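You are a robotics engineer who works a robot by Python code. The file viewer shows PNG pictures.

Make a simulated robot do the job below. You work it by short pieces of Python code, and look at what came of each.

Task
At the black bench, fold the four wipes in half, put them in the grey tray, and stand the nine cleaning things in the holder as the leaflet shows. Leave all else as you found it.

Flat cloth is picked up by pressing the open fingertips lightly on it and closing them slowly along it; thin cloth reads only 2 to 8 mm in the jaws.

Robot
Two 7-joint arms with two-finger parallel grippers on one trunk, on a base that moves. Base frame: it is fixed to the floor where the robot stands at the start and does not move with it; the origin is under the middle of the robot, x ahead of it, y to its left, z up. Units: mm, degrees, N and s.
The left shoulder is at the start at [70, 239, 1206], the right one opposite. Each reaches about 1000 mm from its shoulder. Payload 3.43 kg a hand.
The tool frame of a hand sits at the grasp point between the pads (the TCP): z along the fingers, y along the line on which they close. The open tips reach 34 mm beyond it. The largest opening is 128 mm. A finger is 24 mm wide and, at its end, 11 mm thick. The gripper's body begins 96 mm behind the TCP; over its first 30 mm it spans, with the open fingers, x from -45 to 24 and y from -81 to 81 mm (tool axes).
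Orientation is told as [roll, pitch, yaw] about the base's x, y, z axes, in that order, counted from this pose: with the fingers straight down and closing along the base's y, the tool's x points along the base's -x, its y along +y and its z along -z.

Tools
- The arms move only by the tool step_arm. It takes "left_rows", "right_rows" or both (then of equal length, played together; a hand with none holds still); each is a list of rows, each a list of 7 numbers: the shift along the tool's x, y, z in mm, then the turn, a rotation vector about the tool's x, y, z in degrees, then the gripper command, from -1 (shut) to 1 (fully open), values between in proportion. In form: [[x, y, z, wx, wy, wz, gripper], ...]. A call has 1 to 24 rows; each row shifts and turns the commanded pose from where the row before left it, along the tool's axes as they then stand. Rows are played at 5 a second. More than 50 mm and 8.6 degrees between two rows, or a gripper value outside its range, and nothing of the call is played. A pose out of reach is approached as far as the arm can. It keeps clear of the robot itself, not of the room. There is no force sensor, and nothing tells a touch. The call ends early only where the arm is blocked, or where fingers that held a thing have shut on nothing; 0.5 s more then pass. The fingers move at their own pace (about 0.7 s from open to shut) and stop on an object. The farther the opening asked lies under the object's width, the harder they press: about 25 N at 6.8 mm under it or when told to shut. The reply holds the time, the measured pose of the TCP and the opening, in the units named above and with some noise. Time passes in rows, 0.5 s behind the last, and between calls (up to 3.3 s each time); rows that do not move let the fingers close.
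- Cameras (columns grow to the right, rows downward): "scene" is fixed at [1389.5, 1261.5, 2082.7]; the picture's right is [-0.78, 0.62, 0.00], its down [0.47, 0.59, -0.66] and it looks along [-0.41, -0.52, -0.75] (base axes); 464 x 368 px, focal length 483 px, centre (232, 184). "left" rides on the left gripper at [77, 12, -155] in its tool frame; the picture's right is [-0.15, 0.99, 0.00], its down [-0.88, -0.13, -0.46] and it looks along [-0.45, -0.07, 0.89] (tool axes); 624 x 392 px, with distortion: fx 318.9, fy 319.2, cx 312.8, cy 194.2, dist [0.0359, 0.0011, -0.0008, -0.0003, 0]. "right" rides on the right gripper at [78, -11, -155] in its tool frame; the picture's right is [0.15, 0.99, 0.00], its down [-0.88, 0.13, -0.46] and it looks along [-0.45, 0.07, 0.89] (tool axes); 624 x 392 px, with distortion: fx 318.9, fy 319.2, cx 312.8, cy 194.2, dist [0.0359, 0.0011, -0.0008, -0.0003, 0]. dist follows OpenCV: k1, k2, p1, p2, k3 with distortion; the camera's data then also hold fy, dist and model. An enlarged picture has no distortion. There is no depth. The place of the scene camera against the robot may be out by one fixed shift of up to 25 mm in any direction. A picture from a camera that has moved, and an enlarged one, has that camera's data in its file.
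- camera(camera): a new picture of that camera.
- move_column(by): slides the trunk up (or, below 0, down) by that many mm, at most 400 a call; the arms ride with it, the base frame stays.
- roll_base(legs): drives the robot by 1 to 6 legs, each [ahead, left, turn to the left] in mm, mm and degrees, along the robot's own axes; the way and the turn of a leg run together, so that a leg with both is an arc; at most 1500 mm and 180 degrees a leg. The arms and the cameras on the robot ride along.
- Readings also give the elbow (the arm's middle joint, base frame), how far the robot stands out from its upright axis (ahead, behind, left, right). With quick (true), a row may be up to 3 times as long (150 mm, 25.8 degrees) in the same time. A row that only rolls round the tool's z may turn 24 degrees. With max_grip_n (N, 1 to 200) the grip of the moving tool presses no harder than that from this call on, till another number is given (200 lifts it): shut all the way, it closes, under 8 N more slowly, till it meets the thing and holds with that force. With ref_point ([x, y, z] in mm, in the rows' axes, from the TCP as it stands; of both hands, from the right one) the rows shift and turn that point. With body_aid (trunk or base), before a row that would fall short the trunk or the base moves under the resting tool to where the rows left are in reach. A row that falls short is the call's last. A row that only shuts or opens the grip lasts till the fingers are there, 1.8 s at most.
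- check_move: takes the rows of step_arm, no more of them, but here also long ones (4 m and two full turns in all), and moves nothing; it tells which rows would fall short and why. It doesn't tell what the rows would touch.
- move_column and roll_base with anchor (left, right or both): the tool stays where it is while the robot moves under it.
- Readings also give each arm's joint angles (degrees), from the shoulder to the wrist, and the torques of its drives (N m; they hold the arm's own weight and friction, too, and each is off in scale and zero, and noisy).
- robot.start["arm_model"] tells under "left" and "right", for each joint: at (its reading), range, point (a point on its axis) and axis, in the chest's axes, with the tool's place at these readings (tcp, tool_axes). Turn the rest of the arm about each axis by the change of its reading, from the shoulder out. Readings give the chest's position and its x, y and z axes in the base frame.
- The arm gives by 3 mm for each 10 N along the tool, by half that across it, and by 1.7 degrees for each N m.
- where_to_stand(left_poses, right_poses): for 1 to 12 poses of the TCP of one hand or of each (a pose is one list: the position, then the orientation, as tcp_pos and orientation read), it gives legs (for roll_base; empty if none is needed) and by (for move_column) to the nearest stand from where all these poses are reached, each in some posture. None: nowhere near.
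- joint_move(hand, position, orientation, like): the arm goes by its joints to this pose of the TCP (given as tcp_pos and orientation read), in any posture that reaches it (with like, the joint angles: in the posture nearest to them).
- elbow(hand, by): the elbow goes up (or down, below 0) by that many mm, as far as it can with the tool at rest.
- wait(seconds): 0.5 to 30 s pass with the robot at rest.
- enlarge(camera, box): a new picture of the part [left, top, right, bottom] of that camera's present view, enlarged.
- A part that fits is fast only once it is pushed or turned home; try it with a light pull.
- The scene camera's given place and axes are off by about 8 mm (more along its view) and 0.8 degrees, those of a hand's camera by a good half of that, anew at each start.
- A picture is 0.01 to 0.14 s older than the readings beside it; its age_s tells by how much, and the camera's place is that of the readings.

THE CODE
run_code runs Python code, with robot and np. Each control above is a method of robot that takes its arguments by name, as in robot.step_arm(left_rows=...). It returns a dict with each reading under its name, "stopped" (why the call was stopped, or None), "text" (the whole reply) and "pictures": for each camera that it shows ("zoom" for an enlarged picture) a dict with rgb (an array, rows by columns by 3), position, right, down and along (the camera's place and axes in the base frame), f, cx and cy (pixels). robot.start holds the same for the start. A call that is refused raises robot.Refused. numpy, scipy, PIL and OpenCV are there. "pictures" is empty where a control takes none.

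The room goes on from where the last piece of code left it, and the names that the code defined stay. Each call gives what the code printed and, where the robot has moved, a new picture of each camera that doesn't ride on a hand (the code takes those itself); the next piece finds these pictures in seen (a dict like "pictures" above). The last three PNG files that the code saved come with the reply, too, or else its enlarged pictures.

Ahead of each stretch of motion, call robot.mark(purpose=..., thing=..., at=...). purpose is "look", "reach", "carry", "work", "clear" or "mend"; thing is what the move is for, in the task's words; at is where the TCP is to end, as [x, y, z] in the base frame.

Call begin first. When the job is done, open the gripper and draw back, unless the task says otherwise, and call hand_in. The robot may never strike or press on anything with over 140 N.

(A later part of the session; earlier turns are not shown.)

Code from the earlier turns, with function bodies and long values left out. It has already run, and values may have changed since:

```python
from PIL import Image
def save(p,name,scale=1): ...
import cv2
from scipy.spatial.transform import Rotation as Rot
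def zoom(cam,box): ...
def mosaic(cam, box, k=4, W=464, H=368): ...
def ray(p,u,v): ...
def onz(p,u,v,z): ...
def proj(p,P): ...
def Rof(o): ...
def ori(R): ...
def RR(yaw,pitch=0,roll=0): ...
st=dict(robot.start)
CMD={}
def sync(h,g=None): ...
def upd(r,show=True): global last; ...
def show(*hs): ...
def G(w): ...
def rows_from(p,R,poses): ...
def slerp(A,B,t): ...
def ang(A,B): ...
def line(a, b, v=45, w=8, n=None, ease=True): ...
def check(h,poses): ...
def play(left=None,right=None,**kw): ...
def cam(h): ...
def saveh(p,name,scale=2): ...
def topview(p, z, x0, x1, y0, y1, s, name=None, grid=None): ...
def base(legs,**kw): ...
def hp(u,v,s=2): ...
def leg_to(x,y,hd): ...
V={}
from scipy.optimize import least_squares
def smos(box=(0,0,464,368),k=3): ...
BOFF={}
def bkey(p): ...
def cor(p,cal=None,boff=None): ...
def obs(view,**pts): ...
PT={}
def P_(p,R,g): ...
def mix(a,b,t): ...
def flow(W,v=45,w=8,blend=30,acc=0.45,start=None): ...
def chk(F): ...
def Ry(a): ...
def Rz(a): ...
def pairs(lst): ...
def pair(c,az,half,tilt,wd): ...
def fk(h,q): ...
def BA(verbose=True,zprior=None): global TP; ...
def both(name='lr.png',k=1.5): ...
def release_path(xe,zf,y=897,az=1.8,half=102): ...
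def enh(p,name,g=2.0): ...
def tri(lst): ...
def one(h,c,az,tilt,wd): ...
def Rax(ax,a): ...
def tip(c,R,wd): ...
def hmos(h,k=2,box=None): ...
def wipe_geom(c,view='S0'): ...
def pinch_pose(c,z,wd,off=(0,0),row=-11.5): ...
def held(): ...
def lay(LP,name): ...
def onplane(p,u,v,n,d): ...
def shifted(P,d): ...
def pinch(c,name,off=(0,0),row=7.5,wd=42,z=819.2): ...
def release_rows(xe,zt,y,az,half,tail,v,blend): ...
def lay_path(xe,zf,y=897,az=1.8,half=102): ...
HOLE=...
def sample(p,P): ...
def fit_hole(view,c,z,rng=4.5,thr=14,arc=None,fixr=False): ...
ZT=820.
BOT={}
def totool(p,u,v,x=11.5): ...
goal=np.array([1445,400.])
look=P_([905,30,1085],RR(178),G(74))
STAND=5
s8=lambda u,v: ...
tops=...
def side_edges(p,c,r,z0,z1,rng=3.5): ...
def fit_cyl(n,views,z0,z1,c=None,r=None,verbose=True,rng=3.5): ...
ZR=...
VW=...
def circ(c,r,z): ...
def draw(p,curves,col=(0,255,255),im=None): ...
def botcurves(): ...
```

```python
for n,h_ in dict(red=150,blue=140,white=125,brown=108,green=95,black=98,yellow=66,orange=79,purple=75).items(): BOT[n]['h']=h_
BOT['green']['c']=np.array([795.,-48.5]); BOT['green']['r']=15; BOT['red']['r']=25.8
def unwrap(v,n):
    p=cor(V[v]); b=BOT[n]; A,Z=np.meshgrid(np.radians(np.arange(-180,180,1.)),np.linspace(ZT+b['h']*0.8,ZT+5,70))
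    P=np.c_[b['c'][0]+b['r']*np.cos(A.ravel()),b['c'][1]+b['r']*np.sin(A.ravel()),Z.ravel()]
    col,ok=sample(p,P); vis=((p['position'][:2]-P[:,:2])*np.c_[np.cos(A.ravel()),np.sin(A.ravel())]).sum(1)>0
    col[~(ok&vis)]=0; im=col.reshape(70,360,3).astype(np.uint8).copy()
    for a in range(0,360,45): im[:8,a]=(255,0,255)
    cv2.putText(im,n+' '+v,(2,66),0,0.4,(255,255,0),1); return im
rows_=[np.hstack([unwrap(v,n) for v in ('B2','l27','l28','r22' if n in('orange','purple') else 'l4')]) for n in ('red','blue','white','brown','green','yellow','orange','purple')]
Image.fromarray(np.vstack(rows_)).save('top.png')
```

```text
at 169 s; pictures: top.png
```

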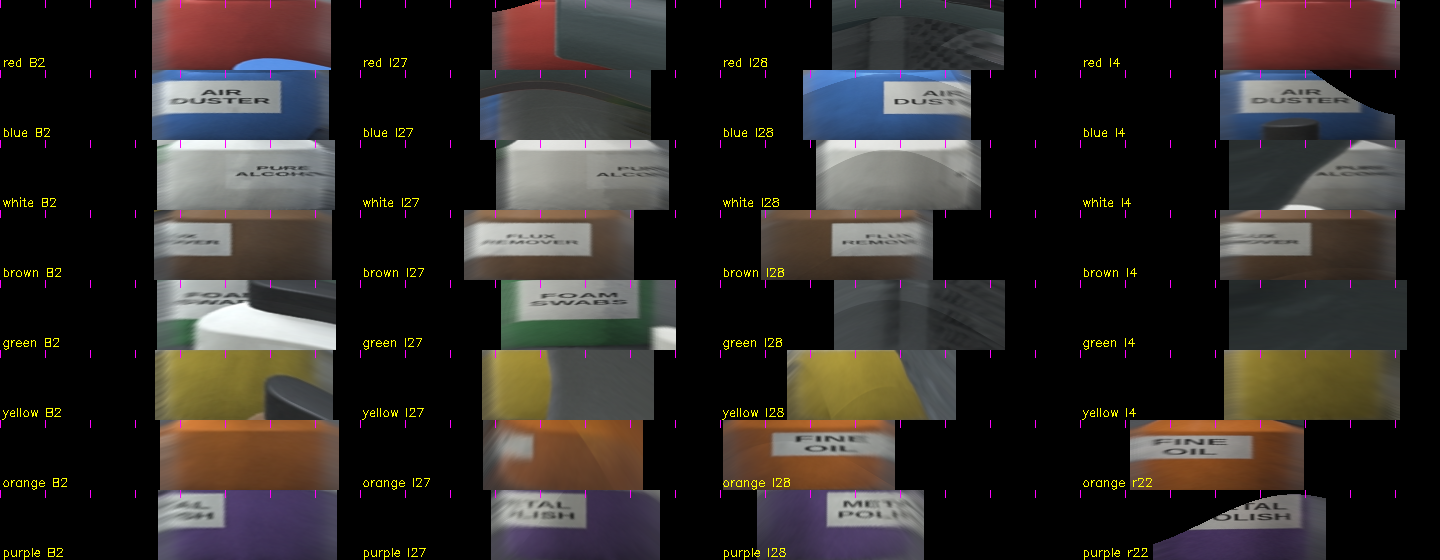

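```python
ZF=823.; ZH=848.
ORDER=['red','blue','white','brown','green','black','yellow','orange','purple']
HT=dict(red=52,blue=50,white=46,brown=44,green=42,black=38,yellow=36,orange=36,purple=38)
LAB=dict(red=230,blue=42,white=105,brown=-9,green=38,black=None,yellow=203,orange=-68,purple=-15)
def boxpts(x,y,z,s=9):
    g=[np.linspace(a,b,max(2,int(abs(b-a)/s)+1)) for a,b in (x,y,z)]; P=np.array(np.meshgrid(*g,indexing='ij')).reshape(3,-1).T
    m=np.zeros(len(P),bool)
    for i,(a,b) in enumerate((x,y,z)): m|=np.isclose(P[:,i],a)|np.isclose(P[:,i],b)
    return P[m]
_sph=Rot.random(150,random_state=1).apply([0,0,1])
BODY=np.vstack([boxpts((-45,24),(-67,67),(-150,-96)),boxpts((52,102),(-13,37),(-180,-132)),boxpts((-78,-45),(-22,22),(-180,-135)),_sph*68+[0,0,-236],_sph*50+[0,0,-175]])
def handpts(w):
    f=np.vstack([boxpts((-12,12),(w/2,w/2+11),(-8,34),6),boxpts((-12,12),(w/2,w/2+17),(-96,-8),6)])
    return np.vstack([f,f*[1,-1,1],BODY])
def dcyl(P,c,r,z0,z1):
    a=np.linalg.norm(P[:,:2]-c,axis=1)-r; b=np.maximum(z0-P[:,2],P[:,2]-z1)
    return np.where((a<0)&(b<0),np.maximum(a,b),np.hypot(np.maximum(a,0),np.maximum(b,0))).min()
def dbox(P,o,A,ext):
    q=np.abs((P-o)@A)-ext; return (np.linalg.norm(np.maximum(q,0),axis=1)+np.minimum(q.max(1),0)).min()
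Rb=Rz(1.9); _lb=np.array([733,472,954.]); _lt=np.array([584,465,1218.]); _e=(_lt-_lb)/np.linalg.norm(_lt-_lb)
FIX={'shelf':(np.array([640,467,950.]),Rb,np.array([112,226,4])),'leaflet':((_lb+_lt)/2,np.c_[np.cross(Rb[:,1],_e),Rb[:,1],_e],np.array([4,206,154])),
     'wall':(np.array([490,470,1200.]),Rb,np.array([52,700,500])),'holder':(np.array([878,474,834.]),Rb,np.array([79,170,14])),'bench':(np.array([920,470,800.]),Rb,np.array([385,690,20]))}
WHERE={n:'bench' for n in ORDER}
def clearance(P,where,skip=(),):
    d={k:dbox(P,*b) for k,b in FIX.items() if k not in skip}
    for n,wv in where.items():
        if n in skip: continue
        b=BOT[n]; c,z=(b['c'],ZT) if wv=='bench' else (np.array(HOLE[n][:2]),ZF)
        d[n]=dcyl(P,c,max(b['r'],b['rc']),z,z+b['h'])
    k=min(d,key=d.get); return d[k],k
def world(pose,L): return pose[0]+L@pose[1].T
wh=dict(WHERE)
print(' '*14,*['%3d'%a for a in range(-30,331,15)])
for n in ORDER:
    b=BOT[n]; D=2*max(b['r'],b['rc'])
    for kind,c,z,w_ in (('pick',b['c'],ZT,D+20),('place',HOLE[n][:2],ZF,D+10)):
        print('%-7s %-6s'%(n,kind),*['%3d'%min(99,clearance(world(tip([*c,z+HT[n]],RR(a),0),handpts(w_)),wh,skip=(n,'bench','holder'))[0]) for a in range(-30,331,15)])
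    wh[n]='holder'
```

```text
-30 -15   0  15  30  45  60  75  90 105 120 135 150 165 180 195 210 225 240 255 270 285 300 315 330
red     pick   -18 -26 -27 -32 -32 -24 -10   4   7   0  -5  -4  -2  -5  -3  -5  -4  -3  -5  -2   6   4   4  -4 -18
red     place   53  46  45  41  41  48  44  42  43  42  43  47  53  58  61  60  54  48  44  42  43  42  43  48  53
blue    pick    42  52  51  46  46  43  44  37  31  32  31  34  42  54  66  58  48  43  44  37  31  32  31  34  42
blue    place   12   6   7   5  10  20  33  39  40  39  36  23  12   6   7   5  10  20  30  31  32  31  30  23  12
white   pick     9  11   9  15  26  35  45  55  46  37  25  14   9  11   9  15  26  35  45  55  46  37  25  14   9
white   place   13   9  11   9  11  19  30  39  47  41  33  22  13   9  11   9  11  19  30  36  37  36  33  22  13
brown   pick    38  38  32  36  30  35  37  38  37  40  42  32  32  39  40  38  39  38  37  38  37  42  48  42  38
brown   place   22  19  20  19  20  27  37  46  49  46  39  29  22  19  20  19  20  27  37  45  49  47  39  29  22
green   pick    99  99  99  99  99  99  99  99  99  99  99  99  99  99  99  99  99  99  99  99  99  99  99  99  99
green   place   27  32  34  32  27  19  13  11  13  11  13  19  22  22  22  22  22  19  13  11  13  11  13  19  27
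black   pick    13  12  13  11  15  23  32  39  43  37  29  20  13  12  13  11  15  23  32  39  43  37  29  20  13
black   place   14  12  14  12  13  14  13  15  13  14  18  18  14  12  14  12  13  14  13  15  13  14  18  18  14
yellow  pick    54  65  72  75  74  65  53  45  42  43  42  45  54  64  68  75  74  65  53  45  42  43  42  45  54
yellow  place   11   6   8   6   9  19  21  20  16  13  14  13  11   6   8   6   9  19  21  20  16  13  14  13  11
orange  pick    47  49  55  64  74  79  72  62  54  48  47  48  47  49  55  64  74  79  72  62  54  48  47  48  47
orange  place   11  11  13  11  11  15  21  21  19  21  20  16  11  11  13  11  11  15  21  21  19  21  20  16  11
purple  pick    99  99  99  99  99  99  99  99  99  99  99  99  99  99  99  99  99  99  99  99  99  97  93  93  99
purple  place   13   9  11   9  11  19  18  15  17  15  16  21  13   9  11   9  11  19  18  15  17  15  16  21  13
at 169 s; pictures: none, as the robot has not moved
```

```python
def to5(c):
    b=BOFF[STAND]; o=np.array(st['robot x, y, heading'][:2]); return Rz(-b[2])[:2,:2]@(np.array(c[:2])-b[:2]-o)+o
PSI=dict(red=(155,275),blue=(160,120),white=(203,100),brown=(100,111),green=(170,134),black=(122,125),yellow=(82,240),orange=(182,250),purple=(215,232))
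TILT={n:0 for n in ORDER}; TILT['red']=16
HG={n:HT[n]+34 for n in ORDER}; HG['red']=85
def Rg(n,psi): return RR(psi,-TILT[n])
def at(n,c,zb,psi,wd): return P_([*to5(c),zb+HG[n]],Rg(n,psi),G(wd))
def wopen(n,k=20): return 2*max(BOT[n]['r'],BOT[n]['rc'])+k
def botpts(n,pose):
    b=BOT[n]; a=np.linspace(0,2*np.pi,24,endpoint=False); R=pose[1]@RR(0,-TILT[n]).T
    L=np.array([[b['r']*np.cos(t),b['r']*np.sin(t),z-HG[n]] for z in np.linspace(0,b['h']*0.8,8) for t in a]); return pose[0]+L@R.T
def pathclear(poses,n=None,hold=False,skip=()):
    out=[]; prev=None
    for P in poses:
        for Q in ([P] if prev is None else [mix(prev,P,0.5),P]):
            w_=2*BOT[n]['r'] if hold else (Q[2]+1)*64
            d=clearance(world(Q,handpts(w_)),WHERE,skip=((n,) if hold else ())+tuple(skip))
            if hold: d=min(d,clearance(botpts(n,Q),WHERE,skip=(n,'bench')+tuple(skip)))
            out.append(d)
        prev=P
    return ' '.join('%d%s'%(d,k[:2]) for d,k in out if d<40)
n='red'; b=BOT[n]; ps,pe=PSI[n]; wo=wopen(n,22)
g=at(n,b['c'],ZT,ps,wo); print(g[1][:,2].round(2))
hov=(g[0]-g[1][:,2]*118,g[1],g[2])
F1=flow({'left':[P_([760,-60,1075],slerp(CMD['left'][1],g[1],0.6),g[2]),hov]},v=[45,35],blend=80)
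F2=flow({'left':[g]},v=28,start={'left':hov})
gc=(g[0],g[1],-1.)
W=[at(n,b['c']+[10,3],985,ps,0),at(n,[800,40],985,ps+55,0),at(n,[858,250],965,ps+105,0),at(n,HOLE[n],930,pe,0),at(n,HOLE[n],ZH+9,pe,0)]
F3=flow({'left':W},v=[35,46,46,40,25],blend=[50,120,80,35],start={'left':gc})
print(len(F1['left']),pathclear(F1['left'])); print(len(F2['left']),pathclear(F2['left'])); print(len(F3['left']),pathclear(F3['left'],n,True))
print(check('left',[F1['left'][len(F1['left'])//2],hov,g]+F3['left'][::2]+[F3['left'][-1],at(n,HOLE[n],ZF,pe,0)]))
```

```text
[-0.2  0.1 -1. ]
9 33re 26re 24re 22re
6 13re 10re 10re 9re 9re 9re 9re 9re 9re 9re 9re
24 31wa 32wa 33wa 34wa 35wa 36wa 37wa 38wh 38wh 37wh 37wh 36wh 37wh 37br 34br 29br 34br 30ho 19ho 14ho 9ho
every row is in reach
at 169 s; pictures: scene
```

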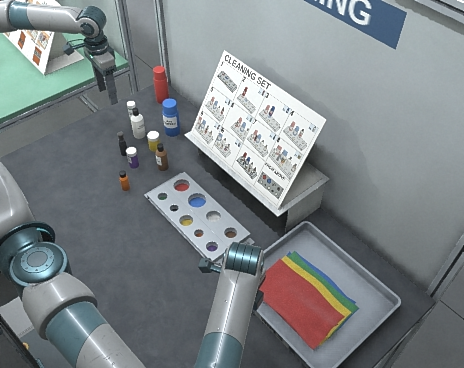

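```python
robot.mark(purpose='reach',thing='red can',at=g[0].tolist())
play(**F1); show('left')
V['l29']=hmos('left',3)
c_,r_=fit_cyl('red',['B2','l4','l27','l29'],830,915)
Image.fromarray(draw(cor(V['l29']),[circ(c_,r_,ZT),circ(c_,22,ZT+150)])).resize((1248,784),Image.LANCZOS).save('l.png')
```

```text
left t 170.9 [666.7, -105.4, 1018.5] [0.0, -16.1, 154.8] w 72.3 q [98.5, 43.9, -102.0, 50.8, 104.5, -74.0, -22.0] elb [1068.0, -125.0, 1248.0]
red [636.  -91.2] dia 51.2 hole 54.2 [('B2', 0.1), ('B2', 0.2), ('l4', -0.2), ('l27', -0.1)]
at 171 s; pictures: scene, l.png
```

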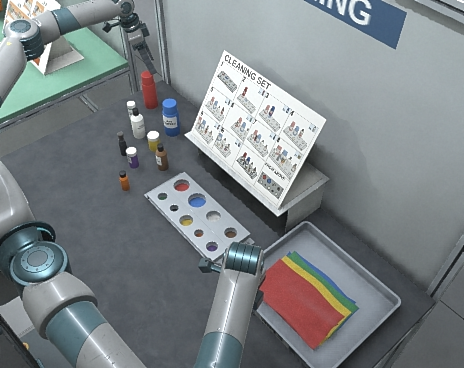

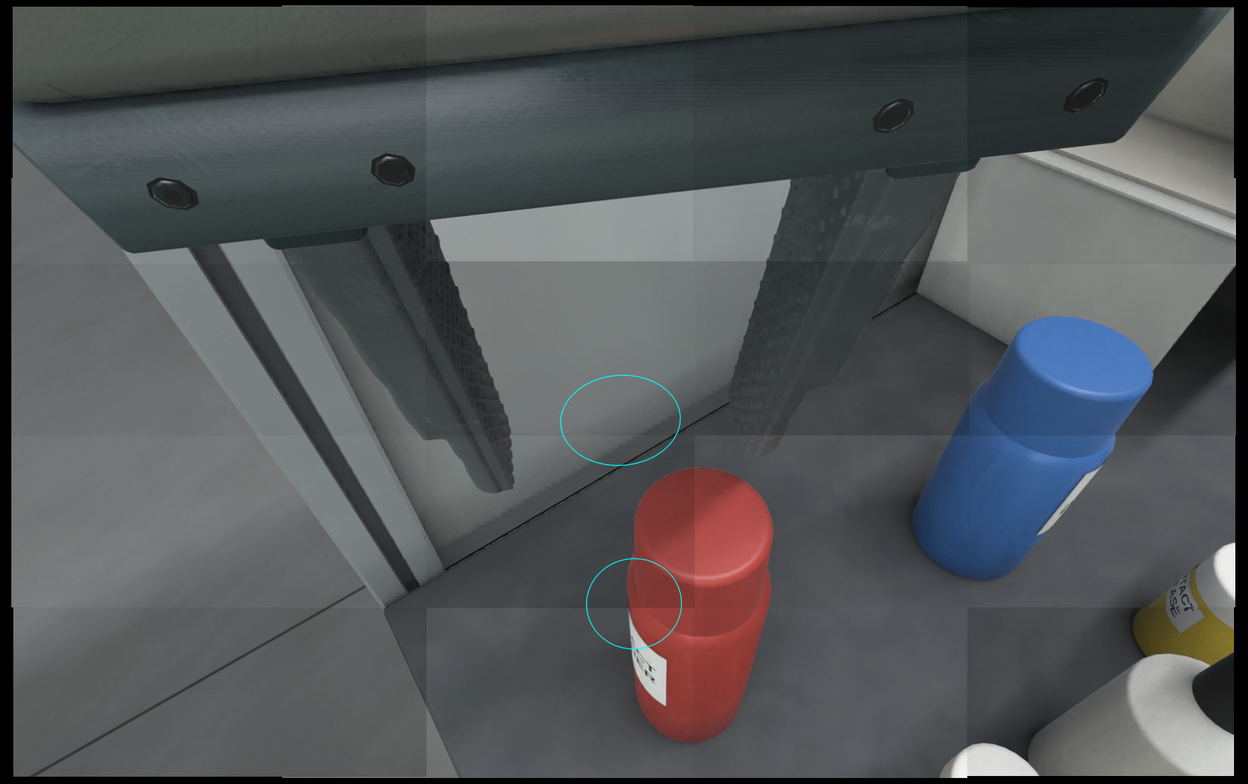

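```python
V['B3']=smos((105,55,200,200),6)
k_=1248/1872
P=onz(cor(V['l29']),703/k_,524/k_,970); print(P); BOT['red']['c']=P[:2].copy()
c_,r_=fit_cyl('red',['B3','l29'],830,915); BOT['red']['c']=c_
for n in ORDER[1:]: c2,r2=fit_cyl(n,['B3','l29'] if n in('blue','white','yellow') else ['B3'],*ZR[n],verbose=False); print(n,c2-BOT[n]['c'])
Image.fromarray(draw(cor(V['l29']),botcurves())).resize((1248,784),Image.LANCZOS).save('l.png'); Image.fromarray(draw(cor(V['B3']),botcurves())).save('s.png')
Image.fromarray(np.vstack([unwrap('l29','red'),unwrap('l29','yellow'),unwrap('B3','red')])).resize((1080,630)).save('top.png')
```

```text
[689.1 -94.2 970. ]
red [688.3 -94. ] dia 51.8 hole 54.2 [('B3', 0.0), ('B3', 0.0), ('l29', -0.0), ('l29', -0.0)]
blue [-0.1 -0.5]
white [-1.1 -2.9]
brown [-0.1  0. ]
green [0. 0.]
black [ 0.3 -0.1]
yellow [-0.5 -1.6]
orange [ 0.2 -0.1]
purple [-0.  0.]
at 171 s; pictures: l.png, s.png, top.png
```

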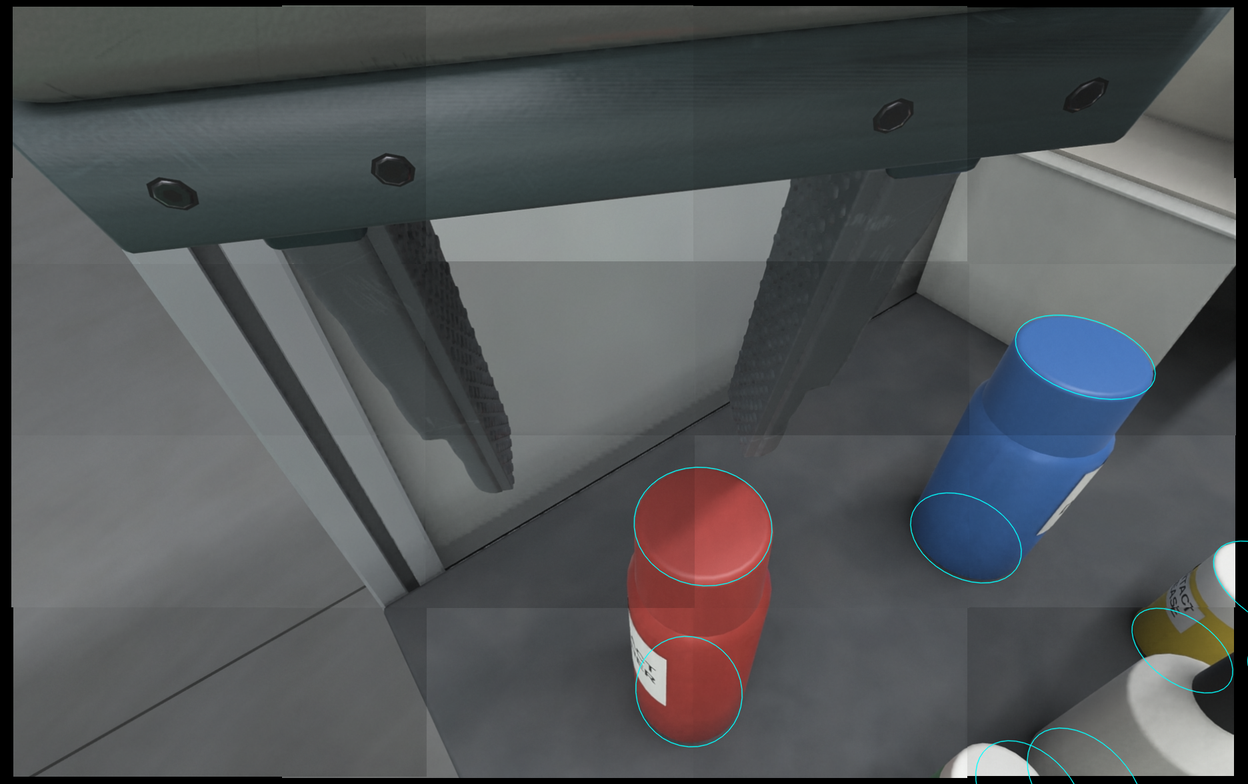

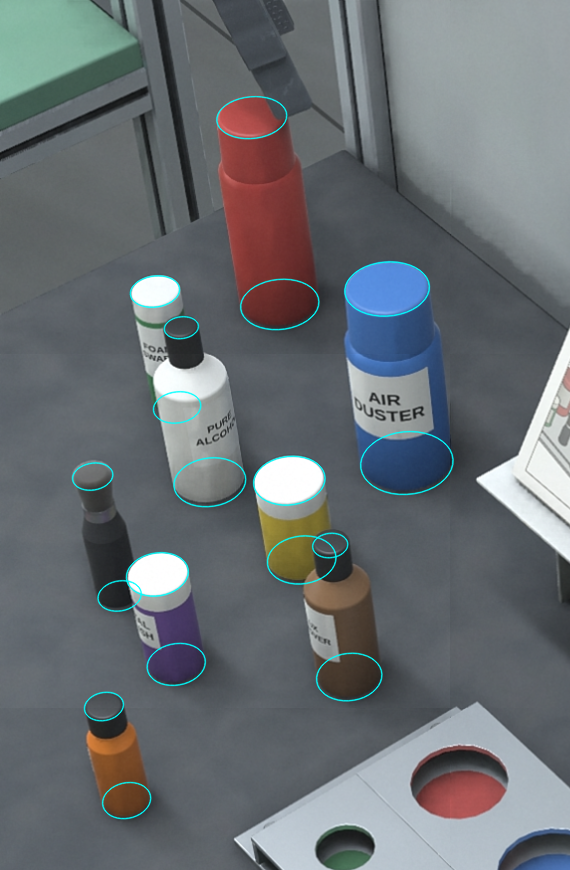

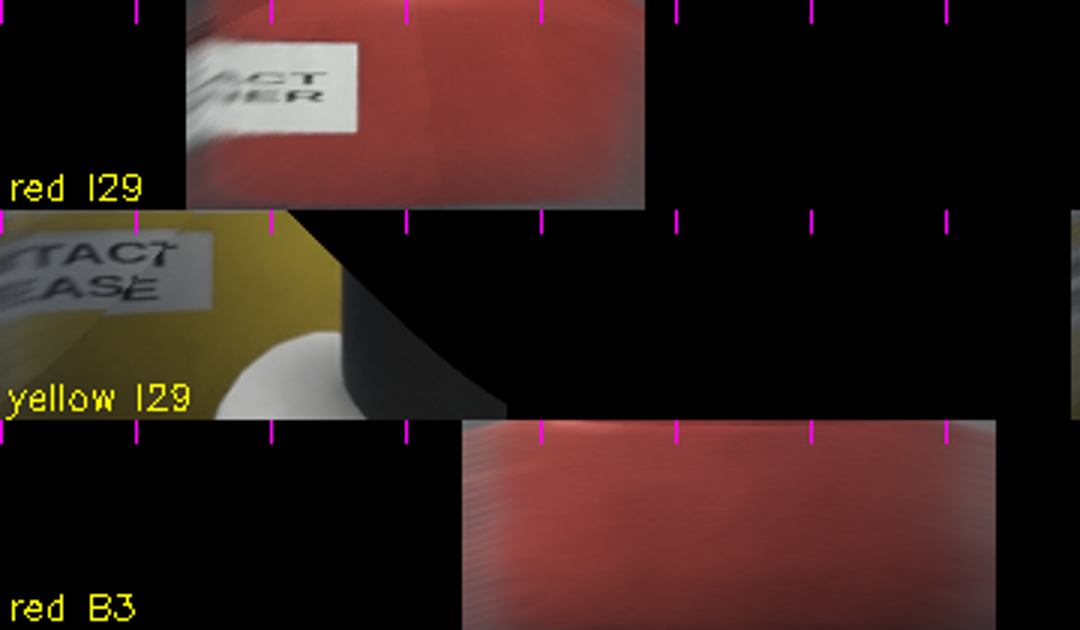

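```python
n='red'; TILT[n]=8; PSI[n]=(155,277); PSI['yellow']=(76,242); b=BOT[n]; b['r']=25.9; ps,pe=PSI[n]; wo=wopen(n,22)
g=at(n,b['c'],ZT,ps,wo); hov=(g[0]-g[1][:,2]*116,g[1],g[2])
F2=flow({'left':[hov,g]},v=[25,28],blend=18)
print(len(F2['left']),pathclear(F2['left']),chk(F2))
robot.mark(purpose='reach',thing='red can',at=g[0].tolist())
play(**F2); show('left'); print(g[0])
V['l30']=hmos('left',3); V['B4']=smos((105,55,200,200),6)
Image.fromarray(draw(cor(V['l30']),[circ(b['c'],b['r'],ZT)])).resize((1248,784),Image.LANCZOS).save('l.png')
Image.fromarray(draw(cor(V['B4']),botcurves())).save('s.png')
```

```text
7 12re 12re 15re 10re 9re 9re 9re 9re 9re 9re 9re 9re 9re (7, 'every row is in reach')
left t 173.0 [689.1, -94.1, 904.9] [0.0, -8.0, 154.9] w 72.3 q [91.1, 41.7, -106.4, 51.5, 103.3, -70.6, -19.4] elb [1055.0, -114.0, 1203.0]
[689.4 -93.3 905. ]
at 173 s; pictures: scene, l.png, s.png
```

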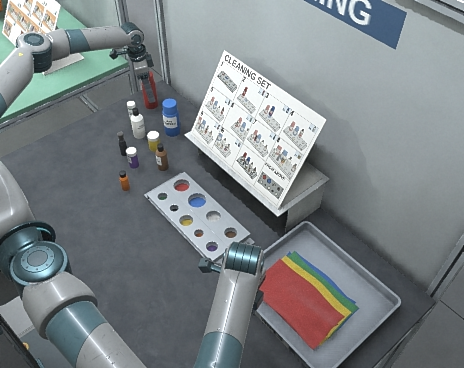

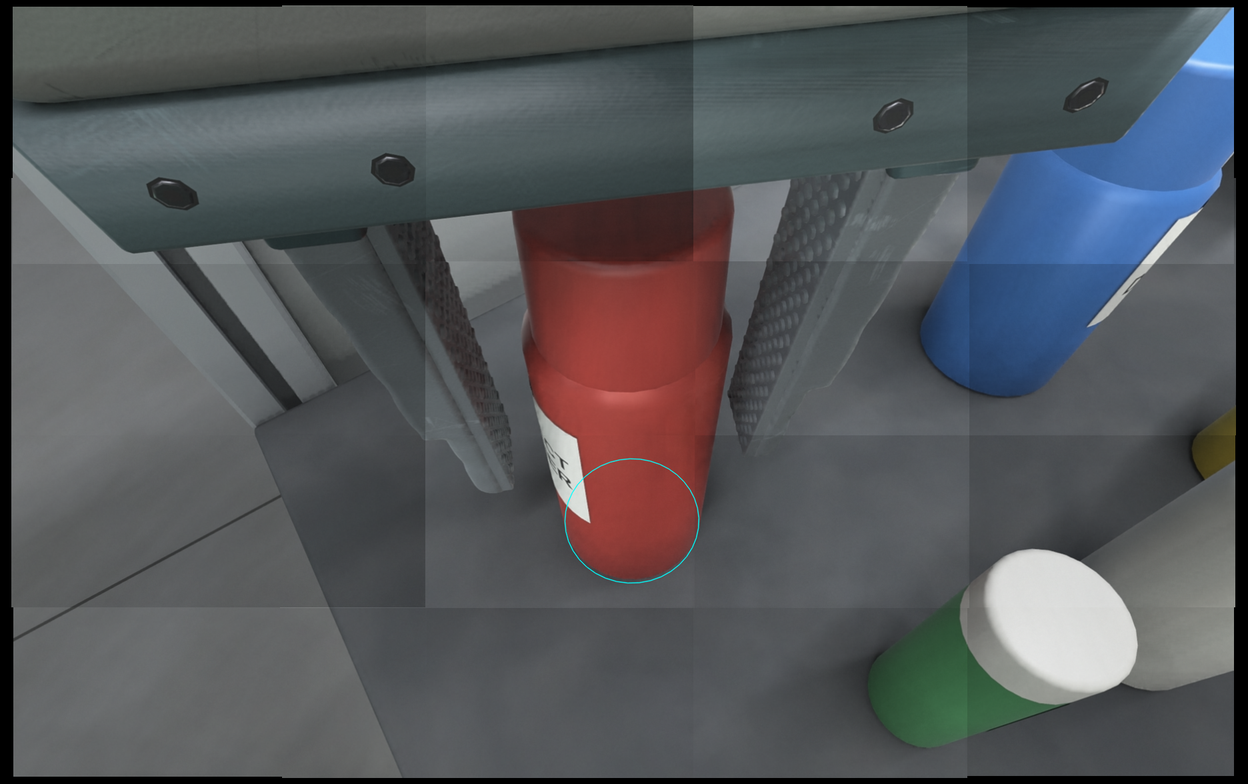

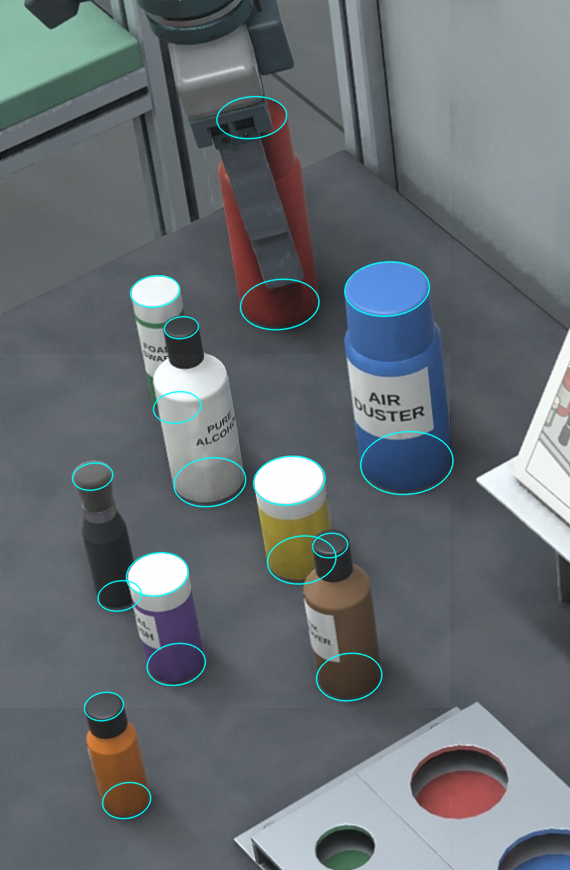

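```python
NAME=dict(red='red can (contact cleaner)',blue='blue can (air duster)',white='white bottle (pure alcohol)',brown='brown bottle (flux remover)',green='green tube (foam swabs)',black='black brush',yellow='yellow jar (contact grease)',orange='orange bottle (fine oil)',purple='purple jar (metal polish)')
def grip(n):
    p_,R_,_=CMD['left']; D=2*max(BOT[n]['r'],BOT[n]['rc'])
    robot.mark(purpose='reach',thing=NAME[n],at=p_.tolist())
    play(left=[(p_,R_,G(D+6)),(p_,R_,G(D-1)),(p_,R_,-1.)]); print('width',st['left_gripper_width'],'expected',round(D,1))
    return abs(st['left_gripper_width']-D+1)<5
def carry(n,W,v,blend):
    F=flow({'left':W},v=v,blend=blend); pc=pathclear(F['left'],n,True); n_,txt=chk(F); print(n_,txt,pc)
    if txt!='every row is in reach' or '-' in pc: return False
    robot.mark(purpose='carry',thing=NAME[n],at=at(n,HOLE[n],ZF,PSI[n][1],0)[0].tolist())
    r=play(**F); show('left'); print('aim',W[-1][0]); WHERE.pop(n,None); return not r.get('stopped')
def box_around(p0,P,m,W=624,H=392):
    uv=proj(p0,P); l_,t_=np.maximum(uv.min(0)-m,0); r_,b_=np.minimum(uv.max(0)+m,[W,H]); return int(l_),int(t_),int(r_),int(b_)
def holeshot(n,tag):
    b=BOT[n]; p0=cam('left'); C=circ(to5(HOLE[n]),HOLE[n][2]+12,ZH)
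    V['h'+tag]=hmos('left',5,box_around(p0,np.vstack([C,C+[0,0,45]]),8))
    s0=dict(robot.start['pictures']['scene']); s0['hand']='scene'; C=circ(HOLE[n],HOLE[n][2]+10,ZH)
    l_,t_,r_,b_=box_around(cor(s0),np.vstack([C,C+[0,0,90]]),6,464,368); V['s'+tag]=smos((l_,t_,r_,b_),6)
    return V['h'+tag],V['s'+tag]
def held_bottom(n):
    # where the bottom centre is by the arm's own reckoning, in the map's frame
    R=Rof(st['left_orientation'])@RR(0,-TILT[n]).T; P=np.array(st['left_tcp_pos'])+R@[0,0,-HG[n]]
    return np.r_[P[:2]+(P[:2]-to5(P)),P[2]]
def showhole(n,tag,cb=None):
    ph,psc=V['h'+tag],V['s'+tag]; cb=held_bottom(n) if cb is None else cb
    for p_,f_,k_ in ((ph,'l.png',1.2),(psc,'s.png',2.5)):
        q=cor(p_); q['rgb']=cv2.resize(q['rgb'],None,fx=k_,fy=k_,interpolation=cv2.INTER_CUBIC); q['f']*=k_; q['cx']=(q['cx']+.5)*k_-.5; q['cy']=(q['cy']+.5)*k_-.5
        im=draw(q,[circ(HOLE[n],HOLE[n][2],ZH)],(255,0,255)); Image.fromarray(draw(q,[circ(cb,BOT[n]['r'],cb[2]+1)],(0,255,255),im)).save(f_)
if grip(n):
    W=[at(n,b['c']+[5,2],985,ps,0),at(n,[810,50],985,ps+55,0),at(n,[858,250],965,ps+105,0),at(n,HOLE[n],930,pe,0),at(n,HOLE[n],ZH+9,pe,0)]
    if carry(n,W,[35,46,46,40,25],[50,120,80,35]):
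        holeshot(n,'1'); print(held_bottom(n),HOLE[n]); showhole(n,'1')
```

```text
width 51.4 expected 51.8
24 every row is in reach 39wh 39wh 38wh 38wh 37wh 37wh 36wh 39br 36br 33br 29br 34br 30ho 19ho 14ho 9ho
left t 180.2 [849.2, 346.1, 941.5] [0.0, -8.1, -83.2] w 51.4 q [105.1, 11.6, -116.2, 92.8, 103.1, -74.7, 170.0] elb [973.0, 88.0, 1302.0]
aim [848.9 346.3 942. ]
[847.9 345.3 856.5] (np.float64(847.6328920565404), np.float64(345.62134590334153), 27.1)
at 180 s; pictures: scene, l.png, s.png
```

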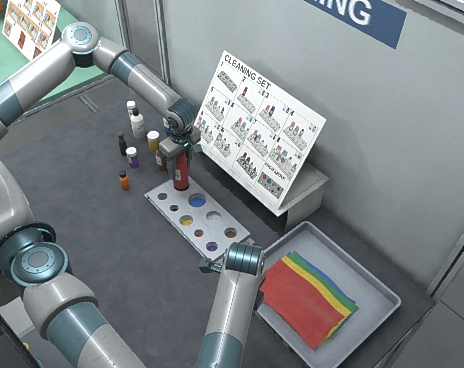

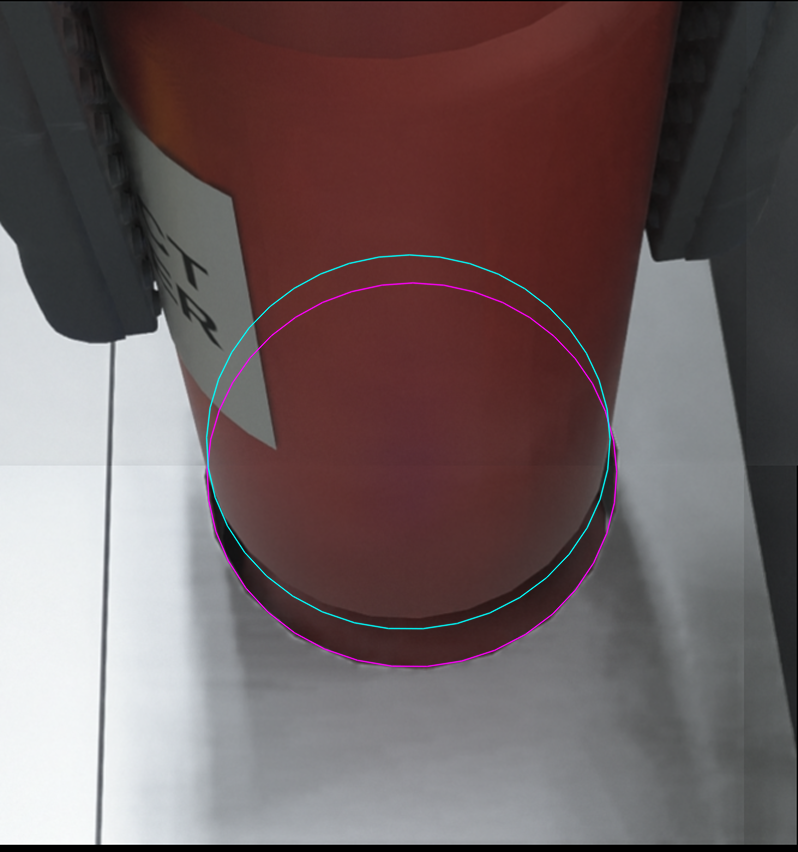

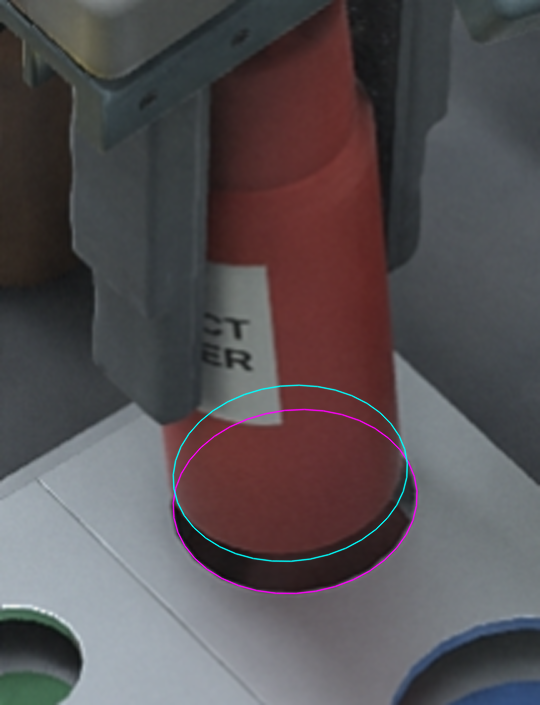

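```python
def arc_edges(p,c,r,z,span=55,rng=3.0,step=5,sign=None):
    o=p['position']; a0=np.arctan2(o[1]-c[1],o[0]-c[0]); out=[]; offs=np.arange(-rng,rng,0.08)
    for a in a0+np.radians(np.arange(-span,span+1,step)):
        prof=[]
        for da in np.radians([-1.5,0,1.5]):
            u=np.array([np.cos(a+da),np.sin(a+da)]); col,ok=sample(p,np.c_[np.array(c[:2])+(r+offs)[:,None]*u,np.full(len(offs),z)])
            if ok.all(): prof.append(col)
        if len(prof)<3: continue
        col=cv2.GaussianBlur(np.mean(prof,0),(1,9),2.0); m=np.linalg.norm(np.gradient(col,axis=0),axis=1); i=np.argmax(m)
        if 2<i<len(offs)-3 and m[i]>2.5*np.median(m):
            u=np.array([np.cos(a),np.sin(a)]); P=np.array(c[:2])+(r+offs[i])*u
            out.append((u,offs[i],((o[:2]-P)@u)/(o[2]-z)))
    return out
# inset of the bottom arc of standing things, against the view angle
for v,n_ in (('l30','red'),('l29','red'),('B3','red'),('l29','blue'),('l28','blue'),('l30','blue'),('B3','blue'),('l27','white'),('l28','white'),('B3','white'),('l27','brown'),('l28','brown'),('B3','brown'),('l27','purple'),('B3','purple'),('r22','orange'),('B3','orange')):
    E=arc_edges(cor(V[v]),BOT[n_]['c'],BOT[n_]['r'],ZT,span=30,rng=4.5)
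    if E: print(v,n_,'off %.2f'%np.median([e[1] for e in E]),'tan %.2f'%np.median([e[2] for e in E]),len(E))
cb=held_bottom(n)
for v in('h1','s1'):
    p=cor(V[v]); E=arc_edges(p,cb,b['r'],cb[2],span=30,rng=3.5); print(v,'arc off %.2f'%np.median([e[1] for e in E]),'tan %.2f'%np.median([e[2] for e in E]),len(E))
    print('  sides',[(e[0].round(2),round(e[2],2)) for e in side_edges(p,cb[:2],b['r'],cb[2]+8,cb[2]+26,2.5)])
    E=arc_edges(p,HOLE[n],HOLE[n][2],ZH,span=70,rng=1.6); A=np.array([e[0] for e in E]); y_=np.array([e[1] for e in E]); print('  hole',np.round(np.linalg.lstsq(A,y_,rcond=None)[0],2),len(E))
```

```text
l30 red off -1.38 tan 0.33 13
l29 red off -1.78 tan 0.25 13
l29 blue off -2.34 tan 0.69 13
l28 blue off -1.14 tan 0.59 12
l30 blue off -2.66 tan 0.92 13
B3 blue off -1.22 tan 1.00 3
l27 white off -2.74 tan 0.72 13
l28 white off -1.22 tan 0.34 13
B3 white off -4.10 tan 1.04 13
l27 brown off -1.54 tan 0.48 13
l28 brown off -1.78 tan 0.51 11
B3 brown off -0.66 tan 0.84 3
l27 purple off -1.30 tan 0.38 11
B3 purple off 0.06 tan 0.87 3
r22 orange off -1.46 tan 0.95 13
B3 orange off -1.62 tan 0.83 5
h1 arc off -1.66 tan 0.33 13
  sides [(array([1. , 0.3]), np.float64(0.1)), (array([-1. ,  0.2]), np.float64(-0.4))]
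  hole [0.1 0.1] 29
s1 arc off -3.18 tan 0.83 13
  sides [(array([ 0.9, -0.5]), np.float64(0.7)), (array([-0.8,  0.5]), np.float64(-1.1))]
  hole [ 0.  -0.5] 29
at 180 s; pictures: none, as the robot has not moved
```

```python
def insert(n,corr,zb=822.6):
    p_,R_,_=CMD['left']; q=p_+np.array([*corr,0]); e=np.array([q[0],q[1],zb+HG[n]])
    zs=[ZH+4,ZH-1,ZH-7,ZH-14,ZH-21,zb+1.0,zb]
    robot.mark(purpose='carry',thing=NAME[n],at=e.tolist())
    r=play(left=[(np.array([q[0],q[1],z+HG[n]]),R_,-1.) for z in zs]); show('left')
    lag=np.array(st['left_tcp_pos'])-e; print('lag',lag,st['left_joint torques']); return lag
print(st['left_joint torques'])
insert('red',(-0.5,0.7)); holeshot('red','2'); showhole('red','2')
```

```text
[29.62, 2.58, 9.08, -0.46, 0.15, -0.17, -0.04]
left t 181.9 [848.7, 346.0, 910.5] [-0.1, -8.0, -83.2] w 51.4 q [102.8, 10.9, -118.2, 92.1, 101.2, -72.2, 170.4] elb [969.0, 93.0, 1285.0]
lag [ 0.3 -1.   2.9] [25.87, 2.62, 6.48, 1.21, 0.15, 0.23, -0.05]
at 182 s; pictures: scene, l.png, s.png
```

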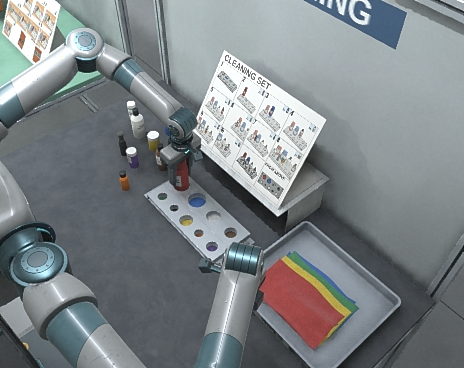

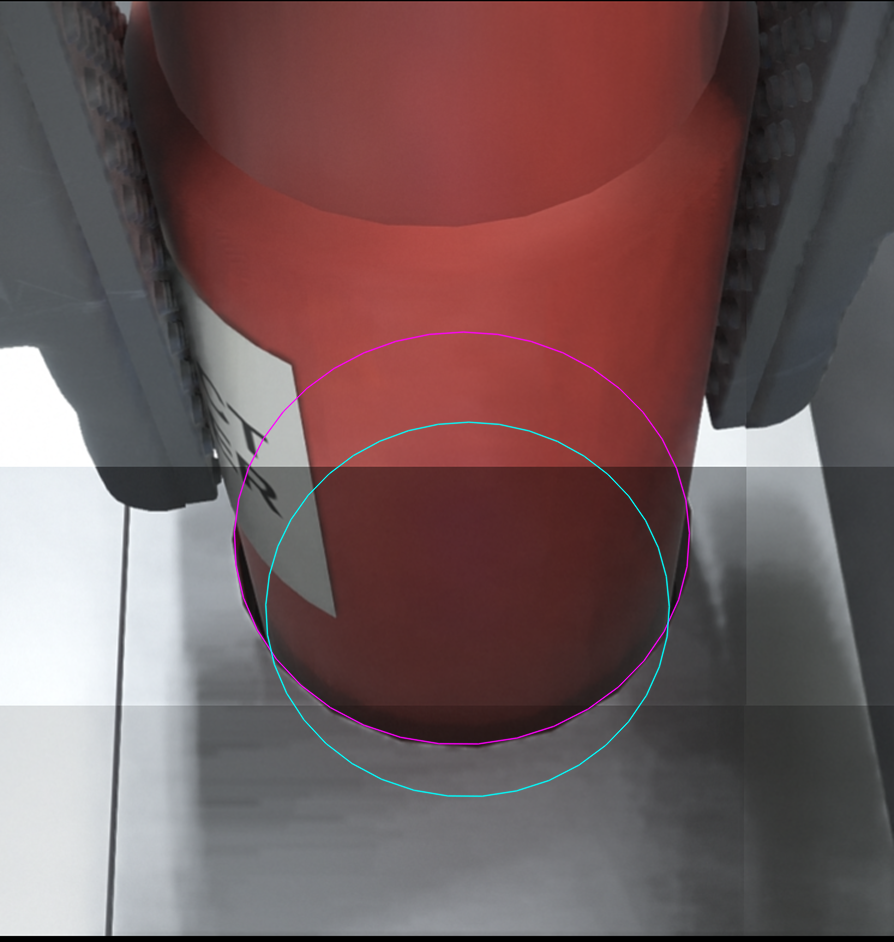

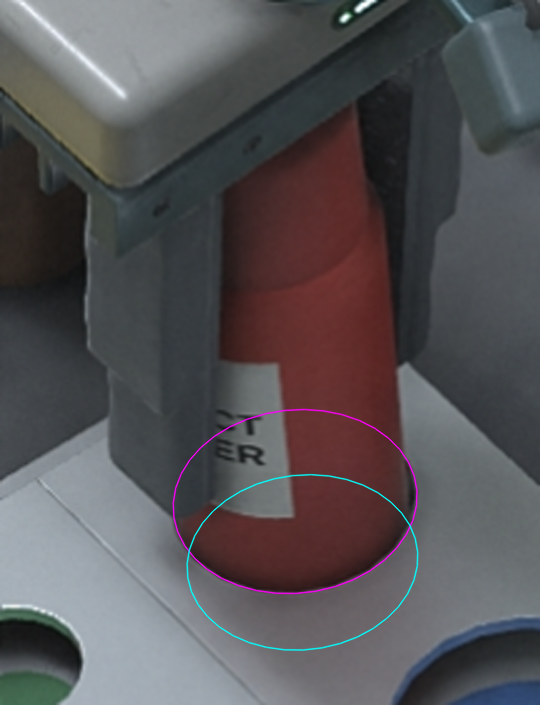

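```python
ZF=825.
print('floor check',[ (z,round(float(np.median([e[1] for e in arc_edges(dict(cor(V['l24']),position=cor(V['l24'])['position']),HOLE['blue'],HOLE['blue'][2],z,span=20)] or [0])),1)) for z in (825,)])
def hover_of(n,extra=16):
    b=BOT[n]; g=at(n,b['c'],ZT,PSI[n][0],wopen(n)); return g,(g[0]-g[1][:,2]*(b['h']-HT[n]+extra),g[1],g[2])
def release_to(n,nxt,via,v=46):
    WHERE[n]='holder'; b=BOT[n]; p_,R_,_=CMD['left']; p_=np.array([p_[0],p_[1],ZF+HG[n]]); go=G(wopen(n,11))
    top=max(ZF+b['h']+22+34,via[0][0][2] if via else 0)
    g,hov=hover_of(nxt)
    W=[(np.array([p_[0],p_[1],top]),R_,go)]+via+[hov]
    F=flow({'left':W},v=[36]+[v]*(len(W)-2)+[40],blend=[22]+[70]*(len(W)-2),start={'left':(p_,R_,go)})
    F={'left':[(p_,R_,G(wopen(n,3))),(p_,R_,go),(p_,R_,go)]+F['left']}
    pc=pathclear(F['left'][2:],skip=('holder',)); n_,txt=chk(F); print(n_,txt,pc)
    if txt!='every row is in reach' or '-' in pc: return False
    robot.mark(purpose='clear',thing=NAME[n],at=W[0][0].tolist())
    if n_<=24:
        r=play(**F)
    else:
        k=n_-22; k=max(k,8); r=play(left=F['left'][:k])
        robot.mark(purpose='reach',thing=NAME[nxt],at=g[0].tolist())
        if not r.get('stopped'): r=play(left=F['left'][k:])
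    show('left'); return not r.get('stopped')
CNT=[0]
def recheck(n,extra_views=()):
    CNT[0]+=1; t='c%d'%CNT[0]; b=BOT[n]; c0=b['c'].copy()
    V['l'+t]=hmos('left',3); V['B'+t]=smos((105,55,265,275),6)
    E=[e for v in ('l'+t,'B'+t) for e in side_edges(cor(V[v]),c0,b['r'],*ZR[n])]
    c_,r_=fit_cyl(n,['l'+t,'B'+t]+list(extra_views),*ZR[n]); print('edges',[round(e[2],1) for e in E],'shift',c_-c0)
    cur=[circ(BOT[m]['c'],BOT[m]['r'],ZT) for m in WHERE if WHERE[m]=='bench']+[circ(BOT[m]['c'],BOT[m]['rc'],ZT+BOT[m]['h']) for m in WHERE if WHERE[m]=='bench']+[circ(HOLE[m],BOT[m]['rc'],ZF+BOT[m]['h']) for m in WHERE if WHERE[m]=='holder']
    Image.fromarray(draw(cor(V['l'+t]),cur)).resize((1248,784),Image.LANCZOS).save('l.png'); Image.fromarray(draw(cor(V['B'+t]),cur)).resize((720,990),Image.LANCZOS).save('s.png')
    ok=len(E)>=3 and np.linalg.norm(c_-c0)<2.5 and np.median([abs(e[2]) for e in E])<1.5
    if ok: b['c']=c_
    print('in place:',ok); return ok
if release_to('red','blue',[P_([800,190,1040],RR(215,-3),G(72))]): recheck('blue',['l28','l29'])
```

```text
floor check [(825, -1.3)]
23 every row is in reach 4re 4re 4re 4re 4re 4re 4re 4re 16re 22re 30re 30re 33re 38re 36bl 31bl 28bl 26bl 23bl 21bl 19bl 17bl 17bl 18bl
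left t 187.0 [710.4, 85.6, 1010.4] [0.0, 0.2, 159.8] w 78.6 q [101.2, 32.5, -105.3, 66.5, 102.4, -85.4, 10.0] elb [1021.0, -56.0, 1269.0]
blue [709.   85.5] dia 58.1 hole 60.2 [('lc1', 0.0), ('lc1', 0.1), ('Bc1', -0.3), ('Bc1', -0.3), ('l28', 0.2), ('l28', 0.1), ('l29', 0.0), ('l29', -2.5)]
edges [np.float64(0.1), np.float64(0.3), np.float64(-0.2), np.float64(-0.3)] shift [0. 0.]
in place: True
at 187 s; pictures: scene, l.png, s.png
```

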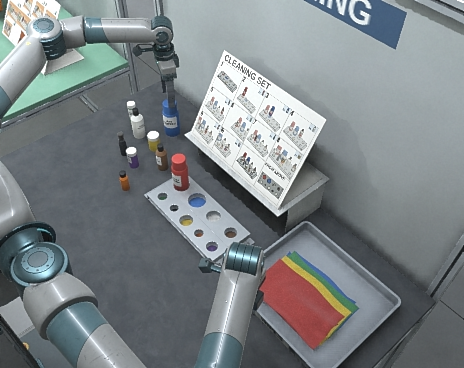

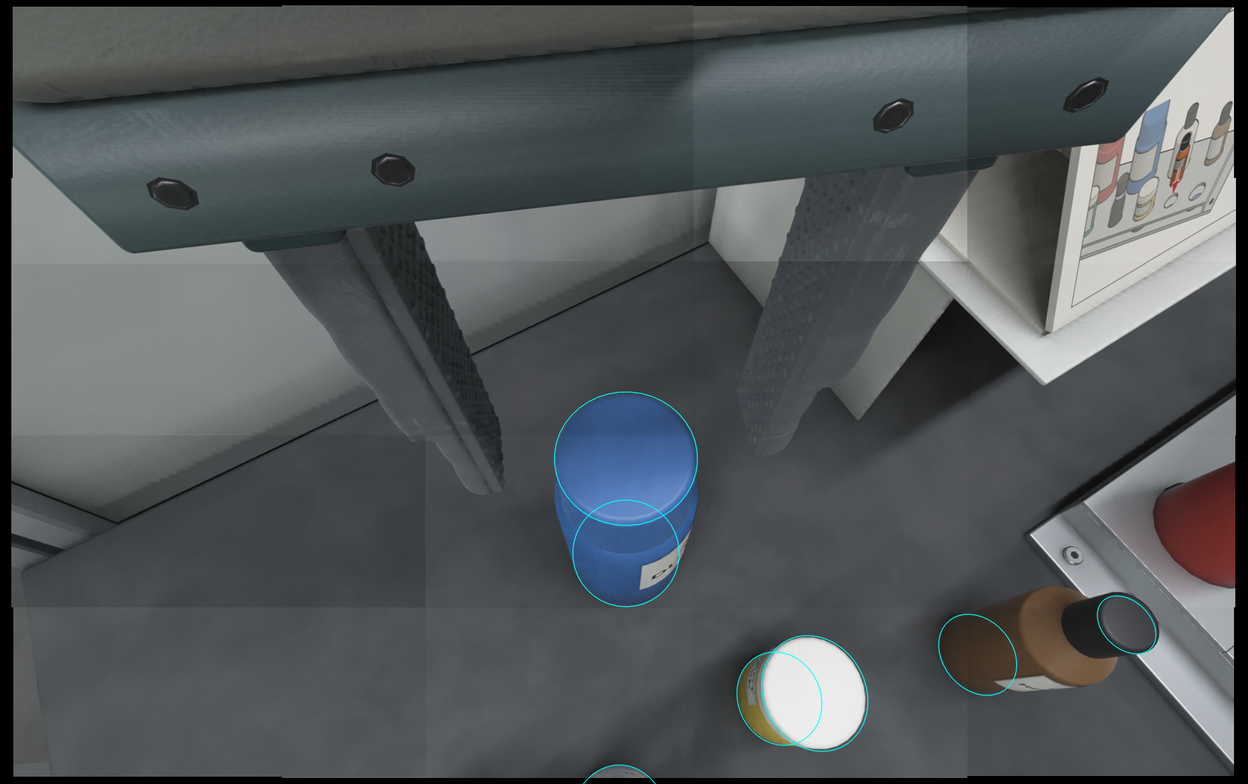

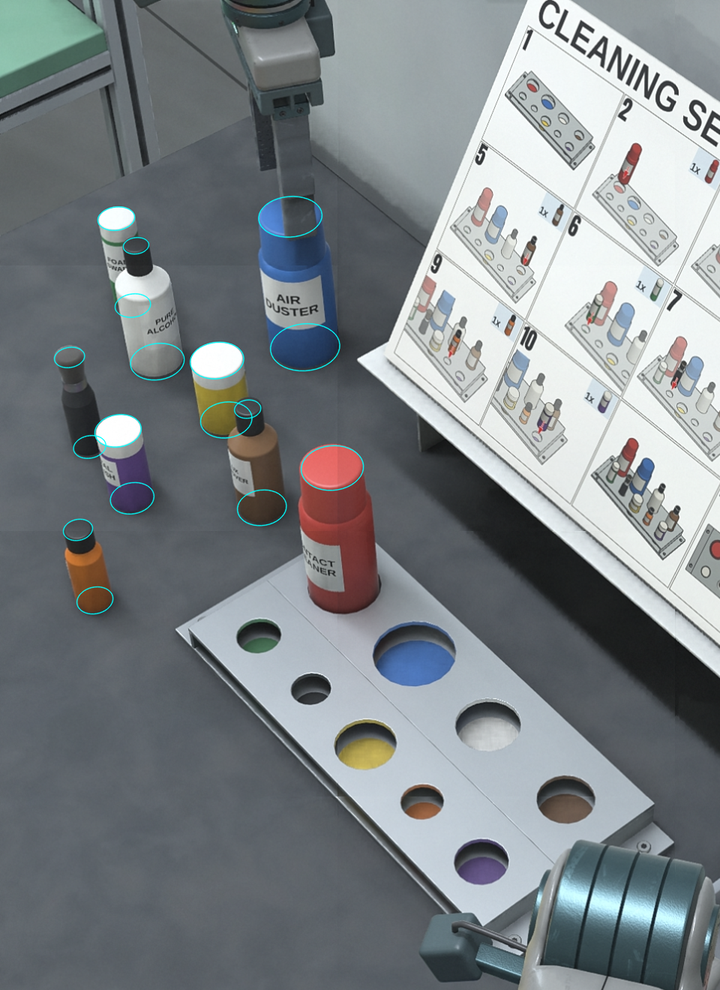

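```python
def descend(n):
    g,hov=hover_of(n); F=flow({'left':[g]},v=30); print(pathclear(F['left']))
    robot.mark(purpose='reach',thing=NAME[n],at=g[0].tolist())
    r=play(**F); print('at',np.array(st['left_tcp_pos'])-g[0])
    p0=cam('left'); b=BOT[n]; C=circ(to5(b['c']),b['r']+10,ZT)
    V['g'+n]=hmos('left',5,box_around(p0,np.vstack([C,C+[0,0,35]]),8)); p=cor(V['g'+n])
    E=side_edges(p,b['c'],b['r'],ZT+6,ZT+26,3.5); A=arc_edges(p,b['c'],b['r'],ZT,span=30,rng=4.5)
    b['arc']=np.median([e[1] for e in A]) if A else None
    print('sides',[round(e[2],1) for e in E],'arc',b['arc'],len(A))
    save(V['g'+n],'g.png')
    return not r.get('stopped') and len(E)+(len(A)>6)>=2
def measure(n,tag):
    holeshot(n,tag); cb=held_bottom(n); b=BOT[n]; rowsA=[];rowsb=[]
    print('reckoned bottom - hole',np.round(cb[:2]-HOLE[n][:2],2),'z',cb[2].round(1))
    for v,wt in(('h'+tag,1),('s'+tag,0.7)):
        p=cor(V[v]); E=arc_edges(p,HOLE[n],HOLE[n][2],ZH,span=70,rng=1.4)
        dh=np.zeros(2)
        if len(E)>14:
            A=np.array([e[0] for e in E]); y_=np.array([e[1] for e in E]); dh=least_squares(lambda q:A@q-y_,[0,0],loss='cauchy',f_scale=0.2).x
        S=side_edges(p,cb[:2],b['r'],cb[2]+7,cb[2]+22,2.8); Ar=arc_edges(p,cb,b['r'],cb[2],span=30,rng=4.0)
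        ao=np.median([e[1] for e in Ar]) if len(Ar)>6 else None
        with np.printoptions(precision=2): print(v,'hole',dh,len(E),'sides',[(e[0],round(float(e[2]),2)) for e in S],'arc',ao if ao is None else round(ao,2))
        if len(S)==2:
            u=(S[0][0]-S[1][0])/2; rowsA.append(u*wt); rowsb.append(((S[0][2]-S[1][2])/2-u@dh)*wt)
        if v[0]=='h' and ao is not None:
            u=Ar[len(Ar)//2][0]; rowsA.append(u*0.7); rowsb.append((ao+1.45-u@dh)*0.7)
    A=np.vstack(rowsA+[np.eye(2)*0.2]); d=np.linalg.lstsq(A,np.r_[rowsb,0,0],rcond=None)[0]
    off=cb[:2]-HOLE[n][:2]+d; print('offset from hole',np.round(off,2)); showhole(n,tag); return off
def fetch(n,zc,via,v=None):
    b=BOT[n]; ps,pe=PSI[n]
    if not(descend(n) and grip(n)): print('stopped before carry'); return None
    pts=[b['c']]+[np.array(x,float) for x in via]+[np.array(HOLE[n][:2])]
    L=np.r_[0,np.cumsum([np.linalg.norm(pts[i+1]-pts[i]) for i in range(len(pts)-1)])]; f=0.0+L/L[-1]
    zc=np.broadcast_to(zc,len(pts))
    W=[at(n,q,z,ps+(pe-ps)*t,0) for q,z,t in zip(pts,zc,f)]+[at(n,HOLE[n],ZH+8,pe,0)]
    if carry(n,W,[36]+[47]*(len(W)-2)+[32],[45]+[110]*(len(W)-3)+[40]): return measure(n,n)
off=fetch('blue',[985,1005,1005],[(815,215)])
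```

```text
9bl 8bl 8bl 8bl 8bl 8bl 8bl 8bl 8bl
at [ 0.1 -0.6  0.2]
sides [np.float64(-0.1), np.float64(0.1)] arc -0.8999999999999968 13
width 57.1 expected 57.9
18 every row is in reach 30re 29re 30re 30re 30re 24re 28re 25re 29re 29re 29re 29re 29re 29re 22ho 15ho 8ho
left t 194.2 [846.5, 430.2, 939.6] [0.1, 0.1, 120.1] w 57.1 q [96.8, 8.0, -104.0, 88.1, 97.2, -77.3, 16.4] elb [960.0, 116.0, 1248.0]
aim [846.3 430.2 940. ]
reckoned bottom - hole [ 0.1 -0.2] z 855.6
hblue hole [-0.25  0.21] 29 sides [(array([-0.74, -0.68]), -0.1), (array([1.  , 0.03]), -0.2)] arc 2.16
sblue hole [ 0.02 -0.33] 21 sides [(array([ 0.85, -0.52]), -0.4), (array([-0.82,  0.57]), 0.0)] arc -1.36
offset from hole [ 0.5 -2.4]
at 194 s; pictures: scene, g.png, l.png, s.png
```

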